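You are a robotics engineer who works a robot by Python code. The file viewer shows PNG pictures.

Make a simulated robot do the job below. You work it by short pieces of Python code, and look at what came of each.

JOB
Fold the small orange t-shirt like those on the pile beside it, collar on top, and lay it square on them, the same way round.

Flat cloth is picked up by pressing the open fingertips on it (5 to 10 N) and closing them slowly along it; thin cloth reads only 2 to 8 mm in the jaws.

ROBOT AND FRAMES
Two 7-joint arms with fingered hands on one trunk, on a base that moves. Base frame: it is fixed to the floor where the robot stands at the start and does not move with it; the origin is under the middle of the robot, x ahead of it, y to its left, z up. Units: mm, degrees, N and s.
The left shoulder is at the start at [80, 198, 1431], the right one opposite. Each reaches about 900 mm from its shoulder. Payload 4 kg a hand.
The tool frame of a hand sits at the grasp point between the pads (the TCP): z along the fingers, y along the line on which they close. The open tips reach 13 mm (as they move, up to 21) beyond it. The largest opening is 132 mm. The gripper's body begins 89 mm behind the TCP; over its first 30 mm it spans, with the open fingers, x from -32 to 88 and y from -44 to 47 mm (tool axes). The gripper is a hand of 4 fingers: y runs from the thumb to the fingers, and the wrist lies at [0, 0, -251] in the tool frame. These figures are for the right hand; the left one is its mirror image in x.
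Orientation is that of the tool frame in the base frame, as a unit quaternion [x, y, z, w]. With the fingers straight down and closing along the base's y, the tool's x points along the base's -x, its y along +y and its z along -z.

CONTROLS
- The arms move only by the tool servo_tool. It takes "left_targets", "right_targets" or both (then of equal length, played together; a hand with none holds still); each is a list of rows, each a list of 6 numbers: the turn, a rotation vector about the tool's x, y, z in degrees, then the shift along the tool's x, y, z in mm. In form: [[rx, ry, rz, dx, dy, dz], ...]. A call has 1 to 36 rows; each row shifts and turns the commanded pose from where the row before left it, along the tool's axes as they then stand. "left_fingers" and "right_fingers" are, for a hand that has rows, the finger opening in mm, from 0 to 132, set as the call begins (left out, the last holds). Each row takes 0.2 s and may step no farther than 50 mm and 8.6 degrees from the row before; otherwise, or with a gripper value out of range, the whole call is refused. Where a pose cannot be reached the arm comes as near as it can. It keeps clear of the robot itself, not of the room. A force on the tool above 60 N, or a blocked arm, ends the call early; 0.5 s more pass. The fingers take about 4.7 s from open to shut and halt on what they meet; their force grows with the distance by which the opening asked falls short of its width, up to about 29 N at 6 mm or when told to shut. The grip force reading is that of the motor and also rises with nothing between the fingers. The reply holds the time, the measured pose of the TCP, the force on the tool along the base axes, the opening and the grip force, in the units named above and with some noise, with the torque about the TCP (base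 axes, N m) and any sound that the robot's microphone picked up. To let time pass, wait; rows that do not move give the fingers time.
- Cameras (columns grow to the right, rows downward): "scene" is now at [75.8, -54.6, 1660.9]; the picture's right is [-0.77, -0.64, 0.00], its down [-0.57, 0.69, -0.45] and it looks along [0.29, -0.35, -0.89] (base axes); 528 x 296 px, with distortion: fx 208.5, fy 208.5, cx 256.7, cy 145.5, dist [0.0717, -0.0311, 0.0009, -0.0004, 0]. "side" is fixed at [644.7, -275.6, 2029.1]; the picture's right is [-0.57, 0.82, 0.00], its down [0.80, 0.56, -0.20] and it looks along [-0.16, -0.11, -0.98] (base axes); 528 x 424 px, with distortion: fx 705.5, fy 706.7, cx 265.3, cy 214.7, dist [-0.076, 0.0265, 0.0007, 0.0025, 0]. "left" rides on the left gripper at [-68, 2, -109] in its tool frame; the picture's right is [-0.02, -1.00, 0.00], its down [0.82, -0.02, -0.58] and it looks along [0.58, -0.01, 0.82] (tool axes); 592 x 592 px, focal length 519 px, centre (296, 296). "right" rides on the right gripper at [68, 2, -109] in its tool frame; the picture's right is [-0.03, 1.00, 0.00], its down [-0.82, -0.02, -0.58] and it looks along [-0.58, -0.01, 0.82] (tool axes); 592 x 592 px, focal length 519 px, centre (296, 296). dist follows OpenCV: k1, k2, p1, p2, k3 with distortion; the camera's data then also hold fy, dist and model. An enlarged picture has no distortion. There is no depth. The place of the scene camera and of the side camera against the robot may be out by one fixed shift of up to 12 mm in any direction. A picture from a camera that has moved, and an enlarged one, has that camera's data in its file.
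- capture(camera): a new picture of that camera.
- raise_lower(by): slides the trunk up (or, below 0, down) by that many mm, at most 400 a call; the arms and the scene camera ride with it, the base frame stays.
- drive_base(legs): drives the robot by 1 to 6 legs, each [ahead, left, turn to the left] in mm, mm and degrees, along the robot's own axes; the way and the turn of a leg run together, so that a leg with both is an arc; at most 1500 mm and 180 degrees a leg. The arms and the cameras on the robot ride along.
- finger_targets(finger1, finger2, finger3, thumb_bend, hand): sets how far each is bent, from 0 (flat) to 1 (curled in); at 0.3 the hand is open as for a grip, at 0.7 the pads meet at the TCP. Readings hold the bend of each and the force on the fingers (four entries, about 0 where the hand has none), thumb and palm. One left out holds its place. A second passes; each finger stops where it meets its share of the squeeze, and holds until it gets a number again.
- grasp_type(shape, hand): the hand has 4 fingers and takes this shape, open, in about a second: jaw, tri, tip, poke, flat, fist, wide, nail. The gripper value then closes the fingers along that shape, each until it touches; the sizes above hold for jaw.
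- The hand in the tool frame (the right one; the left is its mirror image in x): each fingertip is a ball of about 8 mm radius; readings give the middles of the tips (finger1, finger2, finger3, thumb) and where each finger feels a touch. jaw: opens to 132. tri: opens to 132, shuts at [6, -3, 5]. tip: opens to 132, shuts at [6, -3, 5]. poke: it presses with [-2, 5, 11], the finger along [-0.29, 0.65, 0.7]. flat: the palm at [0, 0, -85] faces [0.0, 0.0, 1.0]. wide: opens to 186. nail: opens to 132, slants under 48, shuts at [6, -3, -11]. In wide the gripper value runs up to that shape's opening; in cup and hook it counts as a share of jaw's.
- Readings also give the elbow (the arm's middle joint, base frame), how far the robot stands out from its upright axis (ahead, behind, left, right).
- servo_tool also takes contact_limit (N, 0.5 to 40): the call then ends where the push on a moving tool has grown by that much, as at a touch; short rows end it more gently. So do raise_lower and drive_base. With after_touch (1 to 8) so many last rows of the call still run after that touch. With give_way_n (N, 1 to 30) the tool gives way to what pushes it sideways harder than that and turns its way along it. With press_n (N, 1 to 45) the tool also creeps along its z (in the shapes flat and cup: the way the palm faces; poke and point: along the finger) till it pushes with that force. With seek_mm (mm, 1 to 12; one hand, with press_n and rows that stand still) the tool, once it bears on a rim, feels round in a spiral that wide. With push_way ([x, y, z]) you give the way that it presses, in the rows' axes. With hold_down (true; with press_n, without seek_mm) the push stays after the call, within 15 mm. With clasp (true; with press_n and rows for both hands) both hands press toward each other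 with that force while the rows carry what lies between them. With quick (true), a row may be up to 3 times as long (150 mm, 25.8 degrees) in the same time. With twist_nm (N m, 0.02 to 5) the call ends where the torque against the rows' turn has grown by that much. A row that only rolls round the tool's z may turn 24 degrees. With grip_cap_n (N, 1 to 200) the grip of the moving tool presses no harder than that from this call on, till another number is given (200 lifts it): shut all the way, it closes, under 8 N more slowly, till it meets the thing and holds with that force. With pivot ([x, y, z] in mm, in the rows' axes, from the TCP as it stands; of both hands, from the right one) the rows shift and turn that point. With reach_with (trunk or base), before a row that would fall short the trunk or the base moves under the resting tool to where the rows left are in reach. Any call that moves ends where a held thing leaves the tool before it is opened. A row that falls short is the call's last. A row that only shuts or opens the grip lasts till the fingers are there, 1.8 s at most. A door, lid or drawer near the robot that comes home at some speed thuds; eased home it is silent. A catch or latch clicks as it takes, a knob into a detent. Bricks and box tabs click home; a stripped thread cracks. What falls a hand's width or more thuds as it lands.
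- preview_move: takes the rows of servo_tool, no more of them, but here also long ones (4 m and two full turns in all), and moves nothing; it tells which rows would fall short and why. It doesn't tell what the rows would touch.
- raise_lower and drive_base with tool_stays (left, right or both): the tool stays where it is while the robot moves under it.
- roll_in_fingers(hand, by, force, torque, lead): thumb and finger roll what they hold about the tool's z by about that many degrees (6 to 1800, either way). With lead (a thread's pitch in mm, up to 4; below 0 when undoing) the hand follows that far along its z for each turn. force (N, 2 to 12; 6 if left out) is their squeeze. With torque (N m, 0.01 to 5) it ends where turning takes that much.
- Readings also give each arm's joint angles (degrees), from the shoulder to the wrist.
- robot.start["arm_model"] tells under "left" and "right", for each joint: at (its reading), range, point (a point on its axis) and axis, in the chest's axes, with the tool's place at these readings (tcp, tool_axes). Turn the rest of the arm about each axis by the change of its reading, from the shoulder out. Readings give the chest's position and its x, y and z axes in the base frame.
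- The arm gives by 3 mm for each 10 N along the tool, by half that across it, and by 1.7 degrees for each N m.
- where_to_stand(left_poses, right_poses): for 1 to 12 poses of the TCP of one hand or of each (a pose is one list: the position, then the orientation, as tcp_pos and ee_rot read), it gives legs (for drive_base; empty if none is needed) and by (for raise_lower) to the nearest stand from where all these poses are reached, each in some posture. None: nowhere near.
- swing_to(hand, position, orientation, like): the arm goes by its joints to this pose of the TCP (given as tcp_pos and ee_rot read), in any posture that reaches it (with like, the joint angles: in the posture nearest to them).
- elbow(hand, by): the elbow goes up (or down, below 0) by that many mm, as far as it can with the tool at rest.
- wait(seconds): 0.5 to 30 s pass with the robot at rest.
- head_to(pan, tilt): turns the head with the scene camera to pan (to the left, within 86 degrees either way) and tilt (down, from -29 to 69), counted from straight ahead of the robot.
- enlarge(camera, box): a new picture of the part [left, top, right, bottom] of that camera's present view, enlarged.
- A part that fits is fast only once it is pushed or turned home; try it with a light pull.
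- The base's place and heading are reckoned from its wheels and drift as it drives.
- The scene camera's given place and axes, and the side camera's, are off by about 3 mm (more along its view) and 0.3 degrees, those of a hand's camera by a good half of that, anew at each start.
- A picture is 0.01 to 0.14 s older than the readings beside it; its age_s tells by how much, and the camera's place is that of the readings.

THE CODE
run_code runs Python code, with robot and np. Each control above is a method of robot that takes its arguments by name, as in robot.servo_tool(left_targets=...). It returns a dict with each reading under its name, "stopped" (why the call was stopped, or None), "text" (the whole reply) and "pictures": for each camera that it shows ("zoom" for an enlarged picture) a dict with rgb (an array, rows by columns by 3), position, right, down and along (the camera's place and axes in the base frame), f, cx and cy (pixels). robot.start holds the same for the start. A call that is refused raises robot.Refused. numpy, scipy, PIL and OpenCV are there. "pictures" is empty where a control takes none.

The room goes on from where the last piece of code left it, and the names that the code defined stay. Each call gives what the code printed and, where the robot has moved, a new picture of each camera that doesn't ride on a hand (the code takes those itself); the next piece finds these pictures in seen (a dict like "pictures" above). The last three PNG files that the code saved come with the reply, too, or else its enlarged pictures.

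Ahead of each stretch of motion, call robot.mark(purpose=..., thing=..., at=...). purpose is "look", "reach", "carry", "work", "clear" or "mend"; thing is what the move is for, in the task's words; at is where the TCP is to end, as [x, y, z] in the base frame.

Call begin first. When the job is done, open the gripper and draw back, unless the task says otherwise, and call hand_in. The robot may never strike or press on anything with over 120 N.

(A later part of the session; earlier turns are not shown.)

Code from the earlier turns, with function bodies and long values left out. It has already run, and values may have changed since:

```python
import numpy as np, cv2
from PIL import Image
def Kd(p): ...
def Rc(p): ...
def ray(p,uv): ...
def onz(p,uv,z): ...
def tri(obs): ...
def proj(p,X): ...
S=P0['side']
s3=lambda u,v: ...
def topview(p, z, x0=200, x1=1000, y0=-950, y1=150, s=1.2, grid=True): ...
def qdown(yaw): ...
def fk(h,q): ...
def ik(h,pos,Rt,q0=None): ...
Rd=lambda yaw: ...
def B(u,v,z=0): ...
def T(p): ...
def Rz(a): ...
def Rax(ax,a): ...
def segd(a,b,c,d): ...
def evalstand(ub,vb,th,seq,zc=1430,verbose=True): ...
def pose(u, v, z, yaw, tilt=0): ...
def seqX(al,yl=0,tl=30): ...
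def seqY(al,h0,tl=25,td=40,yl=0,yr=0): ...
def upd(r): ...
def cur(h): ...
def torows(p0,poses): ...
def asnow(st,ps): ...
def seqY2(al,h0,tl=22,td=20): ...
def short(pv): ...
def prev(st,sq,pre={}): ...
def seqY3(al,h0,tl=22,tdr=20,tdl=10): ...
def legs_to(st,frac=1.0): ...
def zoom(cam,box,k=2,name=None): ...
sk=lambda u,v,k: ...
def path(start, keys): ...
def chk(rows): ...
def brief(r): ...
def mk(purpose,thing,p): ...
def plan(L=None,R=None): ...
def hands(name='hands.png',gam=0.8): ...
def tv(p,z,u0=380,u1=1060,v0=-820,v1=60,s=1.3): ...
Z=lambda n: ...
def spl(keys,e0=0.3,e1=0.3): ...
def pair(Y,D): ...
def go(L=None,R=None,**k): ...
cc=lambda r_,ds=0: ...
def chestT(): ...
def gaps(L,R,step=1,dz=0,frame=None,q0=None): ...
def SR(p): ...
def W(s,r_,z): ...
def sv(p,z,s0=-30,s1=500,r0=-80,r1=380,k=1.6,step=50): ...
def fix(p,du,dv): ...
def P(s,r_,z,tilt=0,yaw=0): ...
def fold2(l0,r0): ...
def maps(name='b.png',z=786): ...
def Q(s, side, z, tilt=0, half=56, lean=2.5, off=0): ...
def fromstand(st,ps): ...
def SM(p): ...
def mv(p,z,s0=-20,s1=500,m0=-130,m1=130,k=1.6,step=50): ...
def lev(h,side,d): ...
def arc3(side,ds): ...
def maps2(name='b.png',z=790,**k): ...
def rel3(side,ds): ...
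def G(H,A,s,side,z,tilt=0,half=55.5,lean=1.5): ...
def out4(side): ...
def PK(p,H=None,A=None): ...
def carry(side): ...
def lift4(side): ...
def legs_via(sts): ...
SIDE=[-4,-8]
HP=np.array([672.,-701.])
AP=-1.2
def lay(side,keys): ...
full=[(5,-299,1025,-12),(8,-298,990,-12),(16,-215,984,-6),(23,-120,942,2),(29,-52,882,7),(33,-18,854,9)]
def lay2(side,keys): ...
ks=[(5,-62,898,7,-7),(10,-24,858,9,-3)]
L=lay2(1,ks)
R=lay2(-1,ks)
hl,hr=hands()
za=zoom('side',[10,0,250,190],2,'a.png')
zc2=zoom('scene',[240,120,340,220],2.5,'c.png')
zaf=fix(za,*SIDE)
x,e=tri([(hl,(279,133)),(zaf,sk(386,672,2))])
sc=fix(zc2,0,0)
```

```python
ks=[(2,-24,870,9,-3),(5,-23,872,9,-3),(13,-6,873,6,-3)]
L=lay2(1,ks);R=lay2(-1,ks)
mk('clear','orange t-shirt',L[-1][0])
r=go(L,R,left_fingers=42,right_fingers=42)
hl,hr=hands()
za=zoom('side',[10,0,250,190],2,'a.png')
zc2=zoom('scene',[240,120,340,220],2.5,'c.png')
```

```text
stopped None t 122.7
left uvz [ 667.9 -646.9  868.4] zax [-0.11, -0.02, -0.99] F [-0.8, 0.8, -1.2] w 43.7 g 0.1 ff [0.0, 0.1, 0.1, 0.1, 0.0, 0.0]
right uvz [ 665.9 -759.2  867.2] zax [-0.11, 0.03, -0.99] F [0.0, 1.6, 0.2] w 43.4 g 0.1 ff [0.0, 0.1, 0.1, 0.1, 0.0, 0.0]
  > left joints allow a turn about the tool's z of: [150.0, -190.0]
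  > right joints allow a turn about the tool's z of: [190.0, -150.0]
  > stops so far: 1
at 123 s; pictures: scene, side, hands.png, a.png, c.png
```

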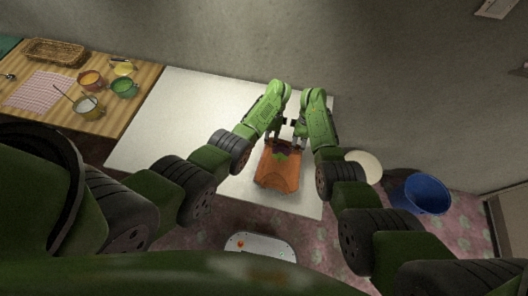

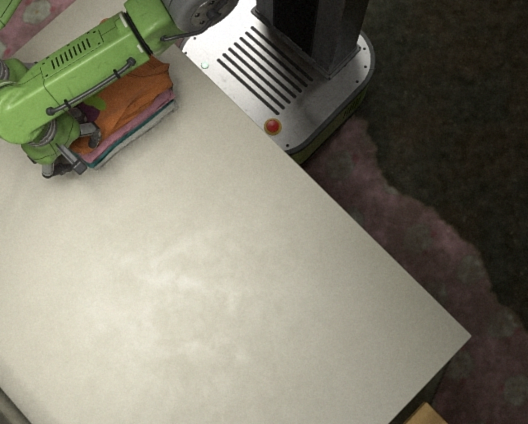

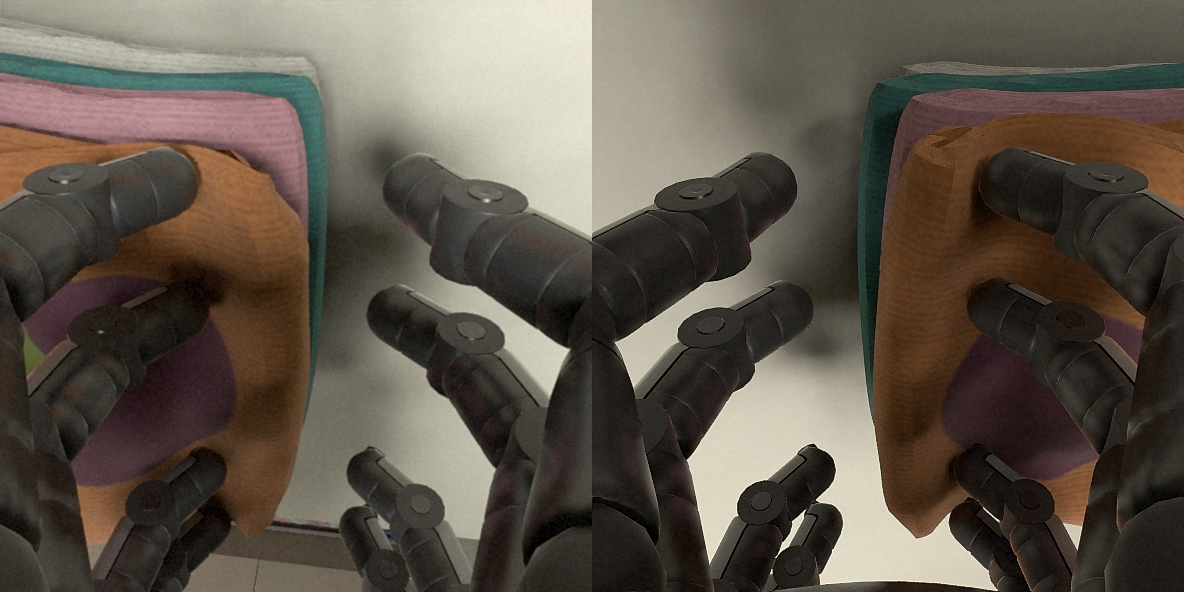

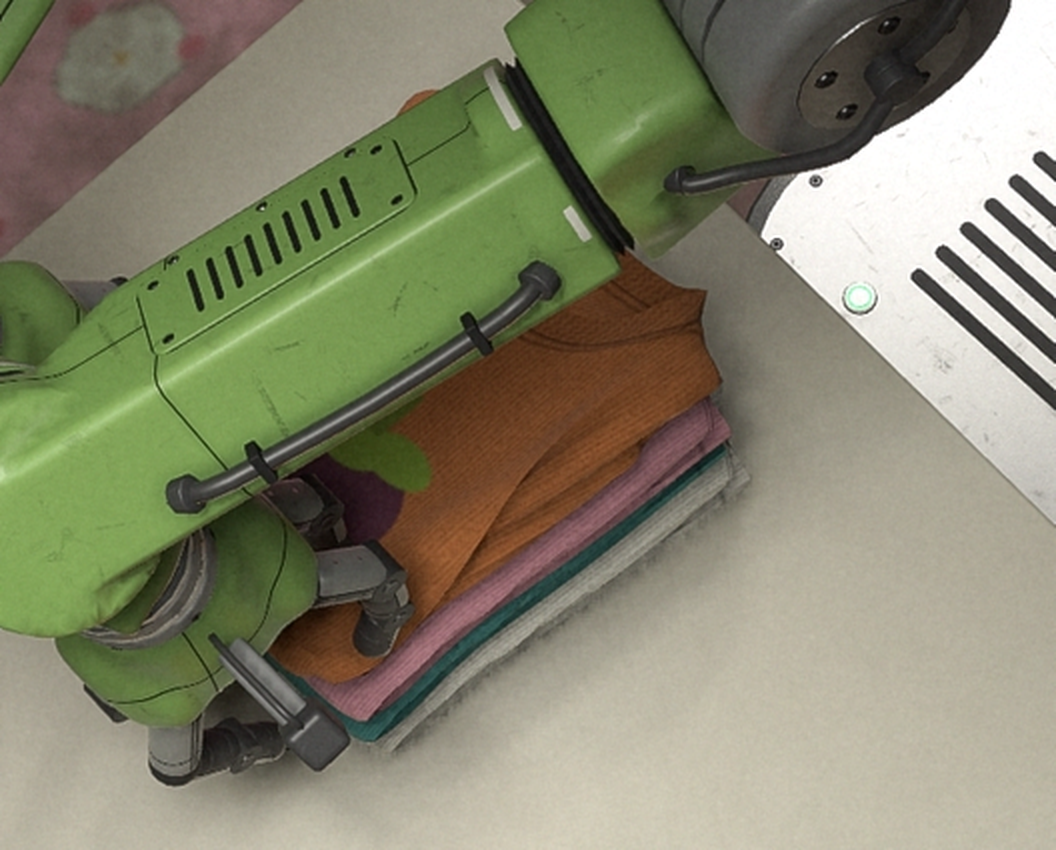

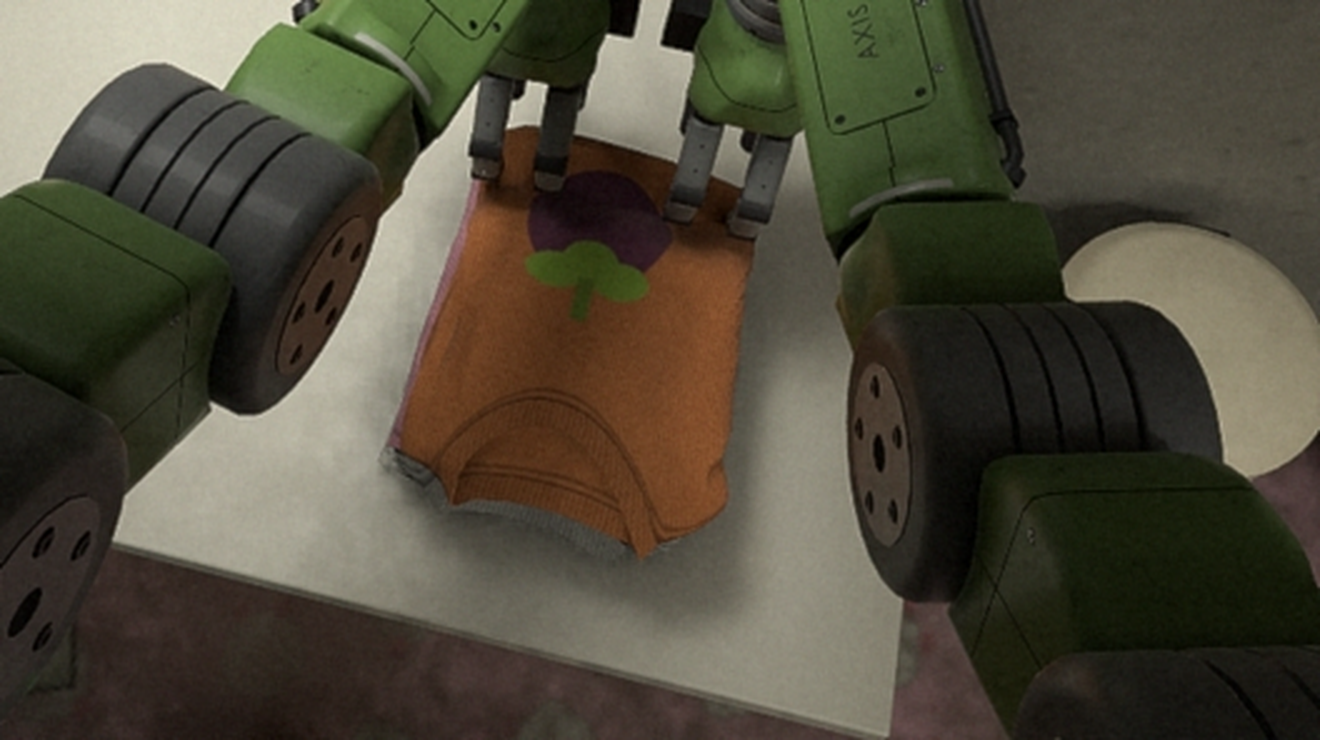

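```python
def back(side): return path(cur('left' if side>0 else 'right'),[(4,*G(HP+[0,-2],AP,-12,side,920,4,57,2)),(10,*G(HP,AP,-100,side,985,0,110,1)),(16,*G(HP,AP,-235,side,1000,-4,165,0))])
L=back(1);R=back(-1)
kw=plan(L,R)
mk('clear','orange t-shirt',L[-1][0])
r=go(L,R,left_fingers=110,right_fingers=110)
hl,hr=hands()
za=zoom('side',[20,5,200,185],2,'a.png')
zc2=zoom('scene',[245,130,315,205],2.5,'c.png')
```

```text
{'left_targets': (np.float64(0.8), np.float64(29.9), 16), 'right_targets': (np.float64(0.8), np.float64(29.9), 16)} every row is in reach
stopped None t 127.3
left uvz [ 440.6 -529.7  998.7] zax [0.07, -0.01, -1.0] F [-0.6, 0.3, 0.7] w 108.4 g 0.1 ff [0.0, 0.0, 0.0, 0.0, 0.1, 0.0]
right uvz [ 433.2 -861.1  999.9] zax [0.07, -0.0, -1.0] F [-0.1, 2.0, -0.6] w 108.3 g 0.0 ff [0.1, 0.1, 0.1, 0.1, 0.1, 0.0]
  > left joints allow a turn about the tool's z of: [130.0, -240.0]
  > right joints allow a turn about the tool's z of: [230.0, -140.0]
  > stops so far: 1
at 127 s; pictures: scene, side, hands.png, a.png, c.png
```

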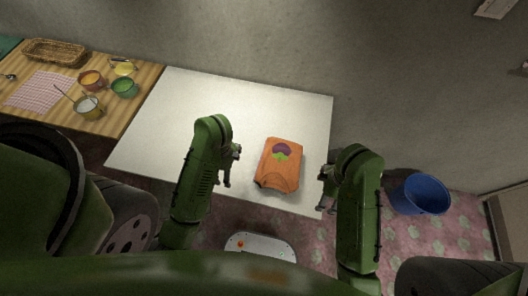

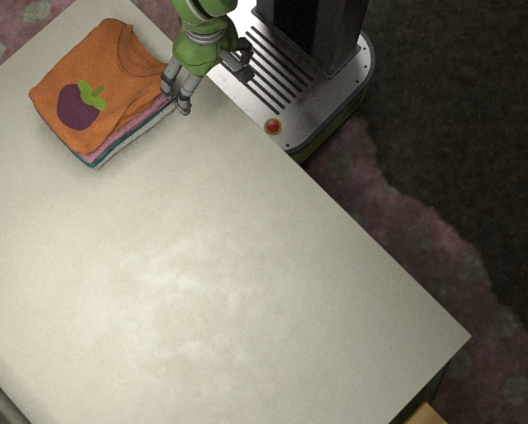

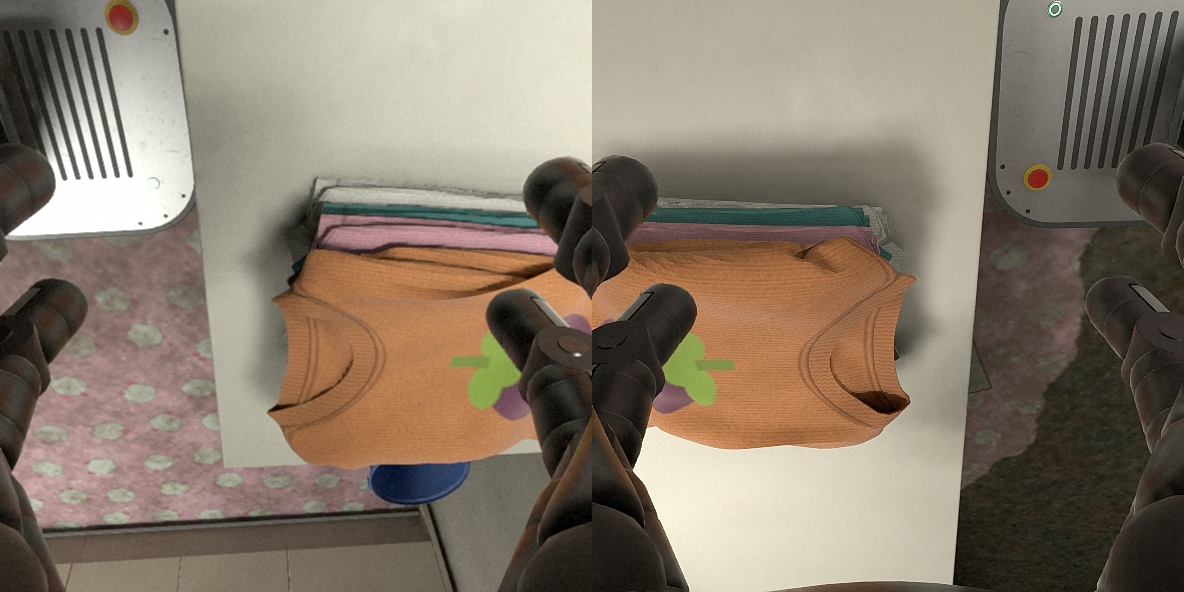

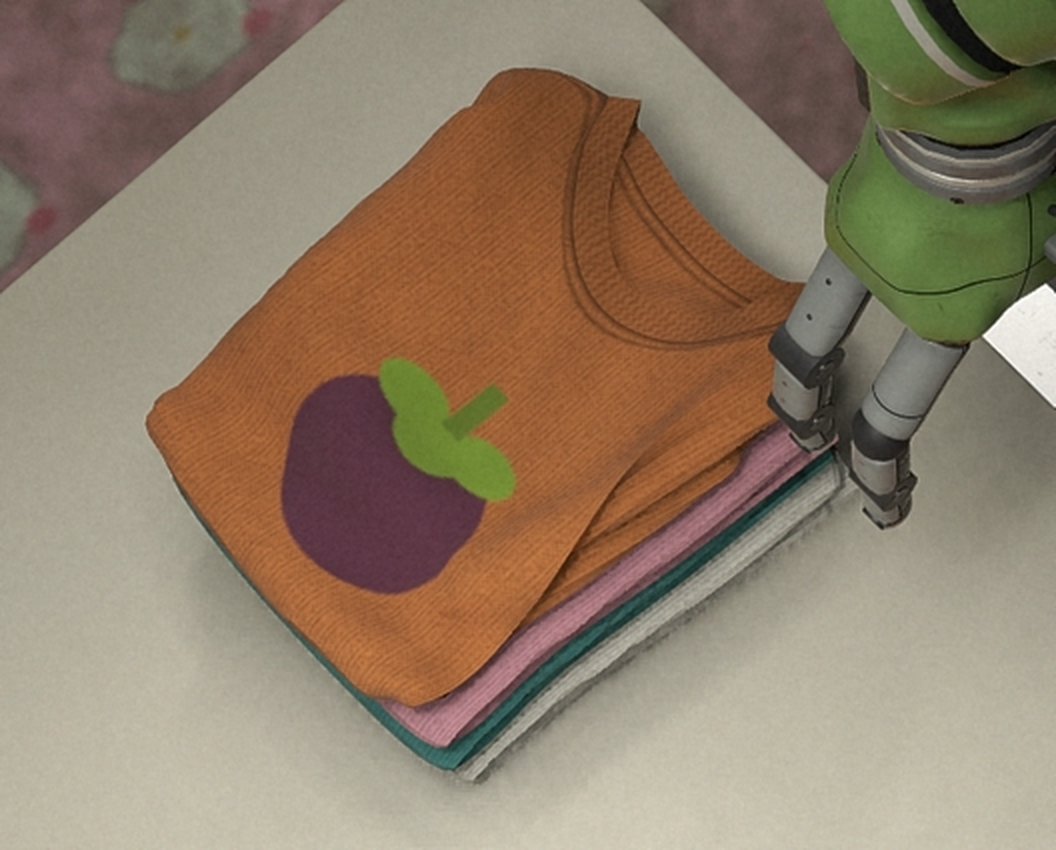

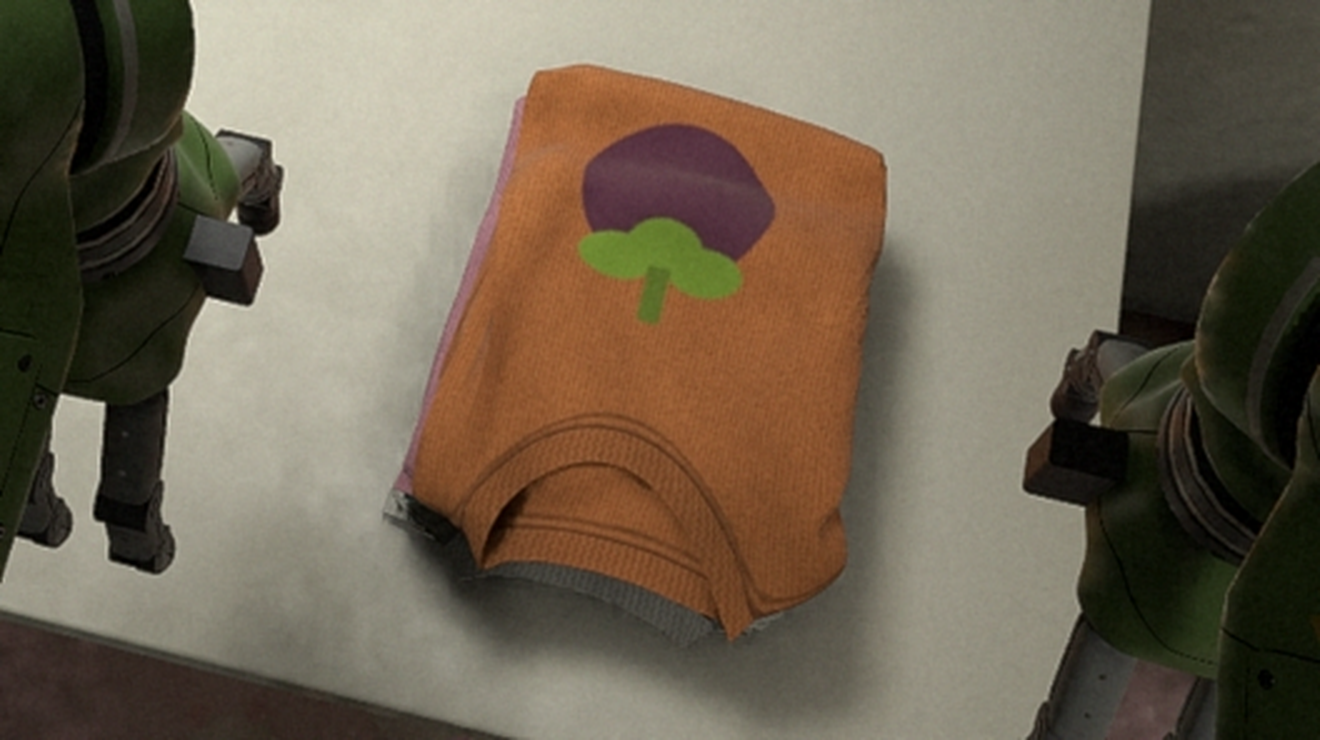

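```python
zaf=fix(za,*SIDE)
for n,o in [('tip L',[(hl,(273,298)),(hr,(910-592,400))]),('tip R',[(hl,(267,412)),(hr,(917-592,279))]),('stem',[(hl,(451,362)),(hr,(735-592,365))]),('neck apex',[(hl,(383,355)),(hr,(801-592,360))]),
            ('far L',[(zaf,sk(412,703,2)),(zc2,sk(537,74,2.5))]),('far R',[(zaf,sk(148,420,2)),(zc2,sk(884,158,2.5))]),('tip R s',[(zaf,sk(640,100,2)),(zc2,sk(733,640,2.5))]),('stem s',[(zaf,sk(499,394,2)),(zc2,sk(648,323,2.5))])]:
    x,e=tri(o);print(n,T(x),e)
s1=robot.capture(camera='side')['pictures']['side']
a=tv(fix(S,*SIDE),836,400,720,-850,-550,2);b=tv(fix(s1,*SIDE),858,400,720,-850,-550,2)
Image.fromarray(np.hstack([a,b])).save('a.png')
Image.fromarray(np.hstack([S['rgb'][90:190,60:200],s1['rgb'][90:190,60:200]])).resize((1400,500),Image.LANCZOS).save('b.png')
zl=zoom('left',[255,160,565,480],1.7,'c.png')
```

```text
tip L [ 437.7 -650.3  844.2] [0.9, 0.9]
tip R [ 430.9 -755.   843.8] [1.0, 1.0]
stem [ 553.8 -697.1  860.1] [0.1, 0.1]
neck apex [ 510.1 -695.4  852.3] [0.7, 0.7]
far L [ 665.4 -624.2  866.9] [1.5, 1.5]
far R [ 662.9 -781.   859. ] [1.6, 1.6]
tip R s [ 439.6 -752.1  848.8] [1.1, 1.1]
stem s [ 561.  -694.4  860.8] [1.1, 1.1]
at 127 s; pictures: a.png, b.png, c.png
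```

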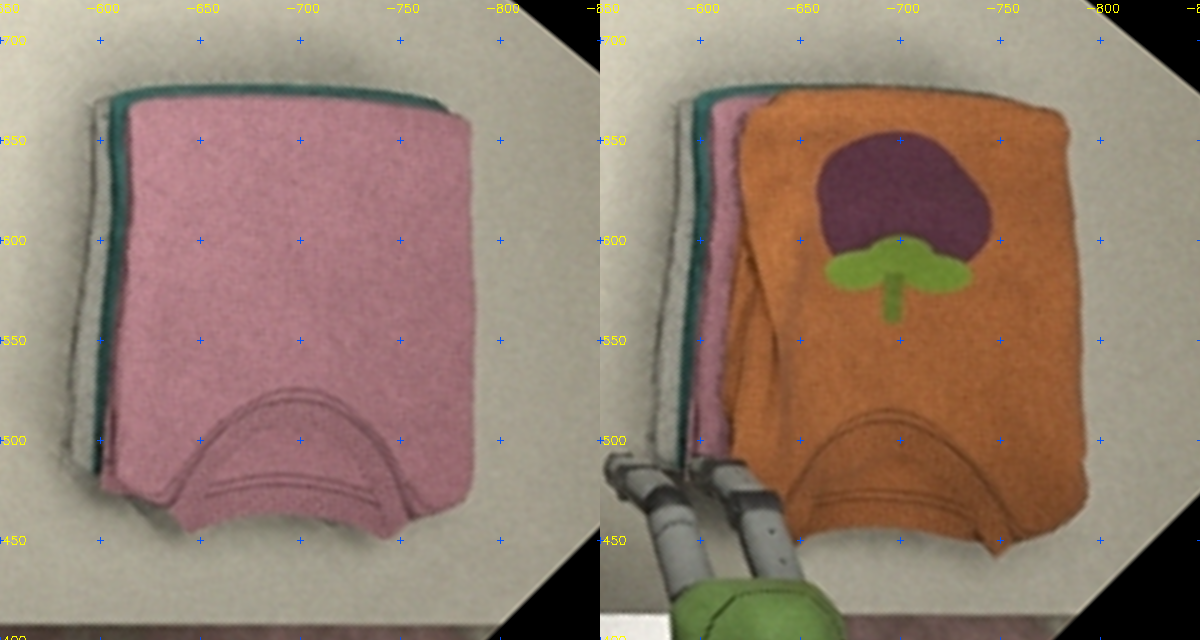

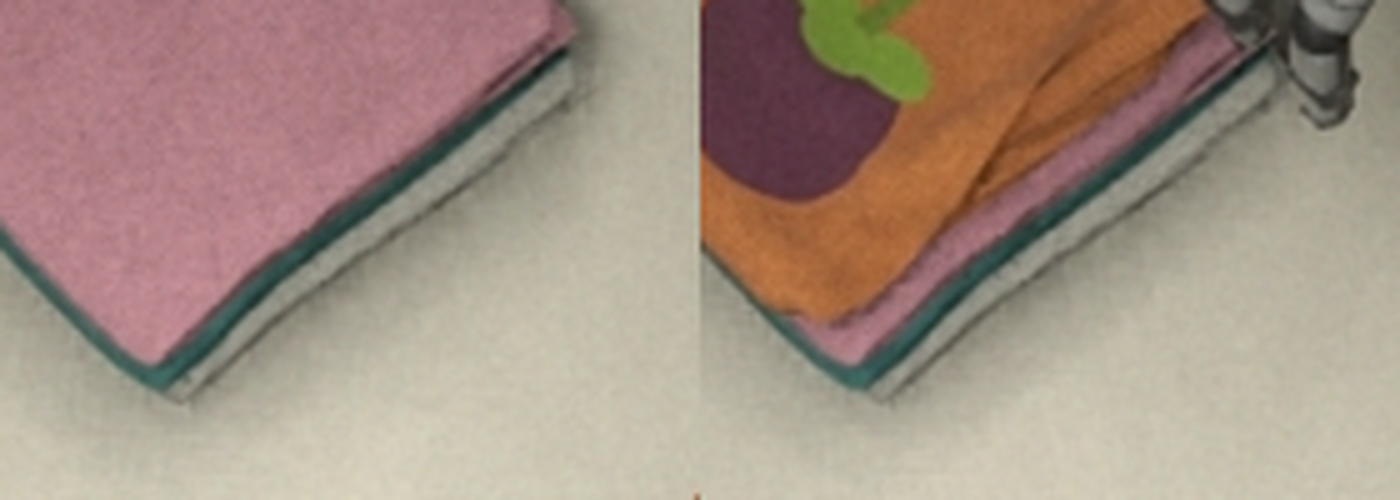

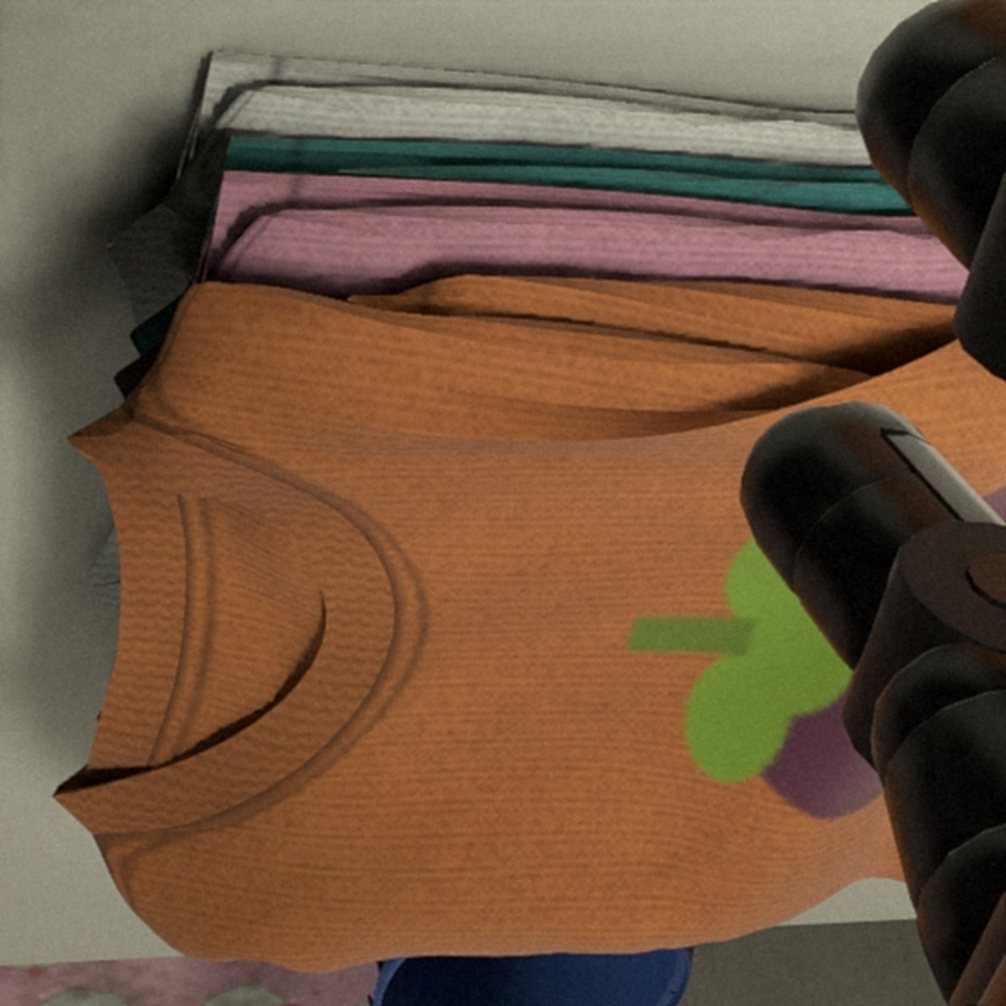

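Request:
hand_in()

```text
Handed in.
```

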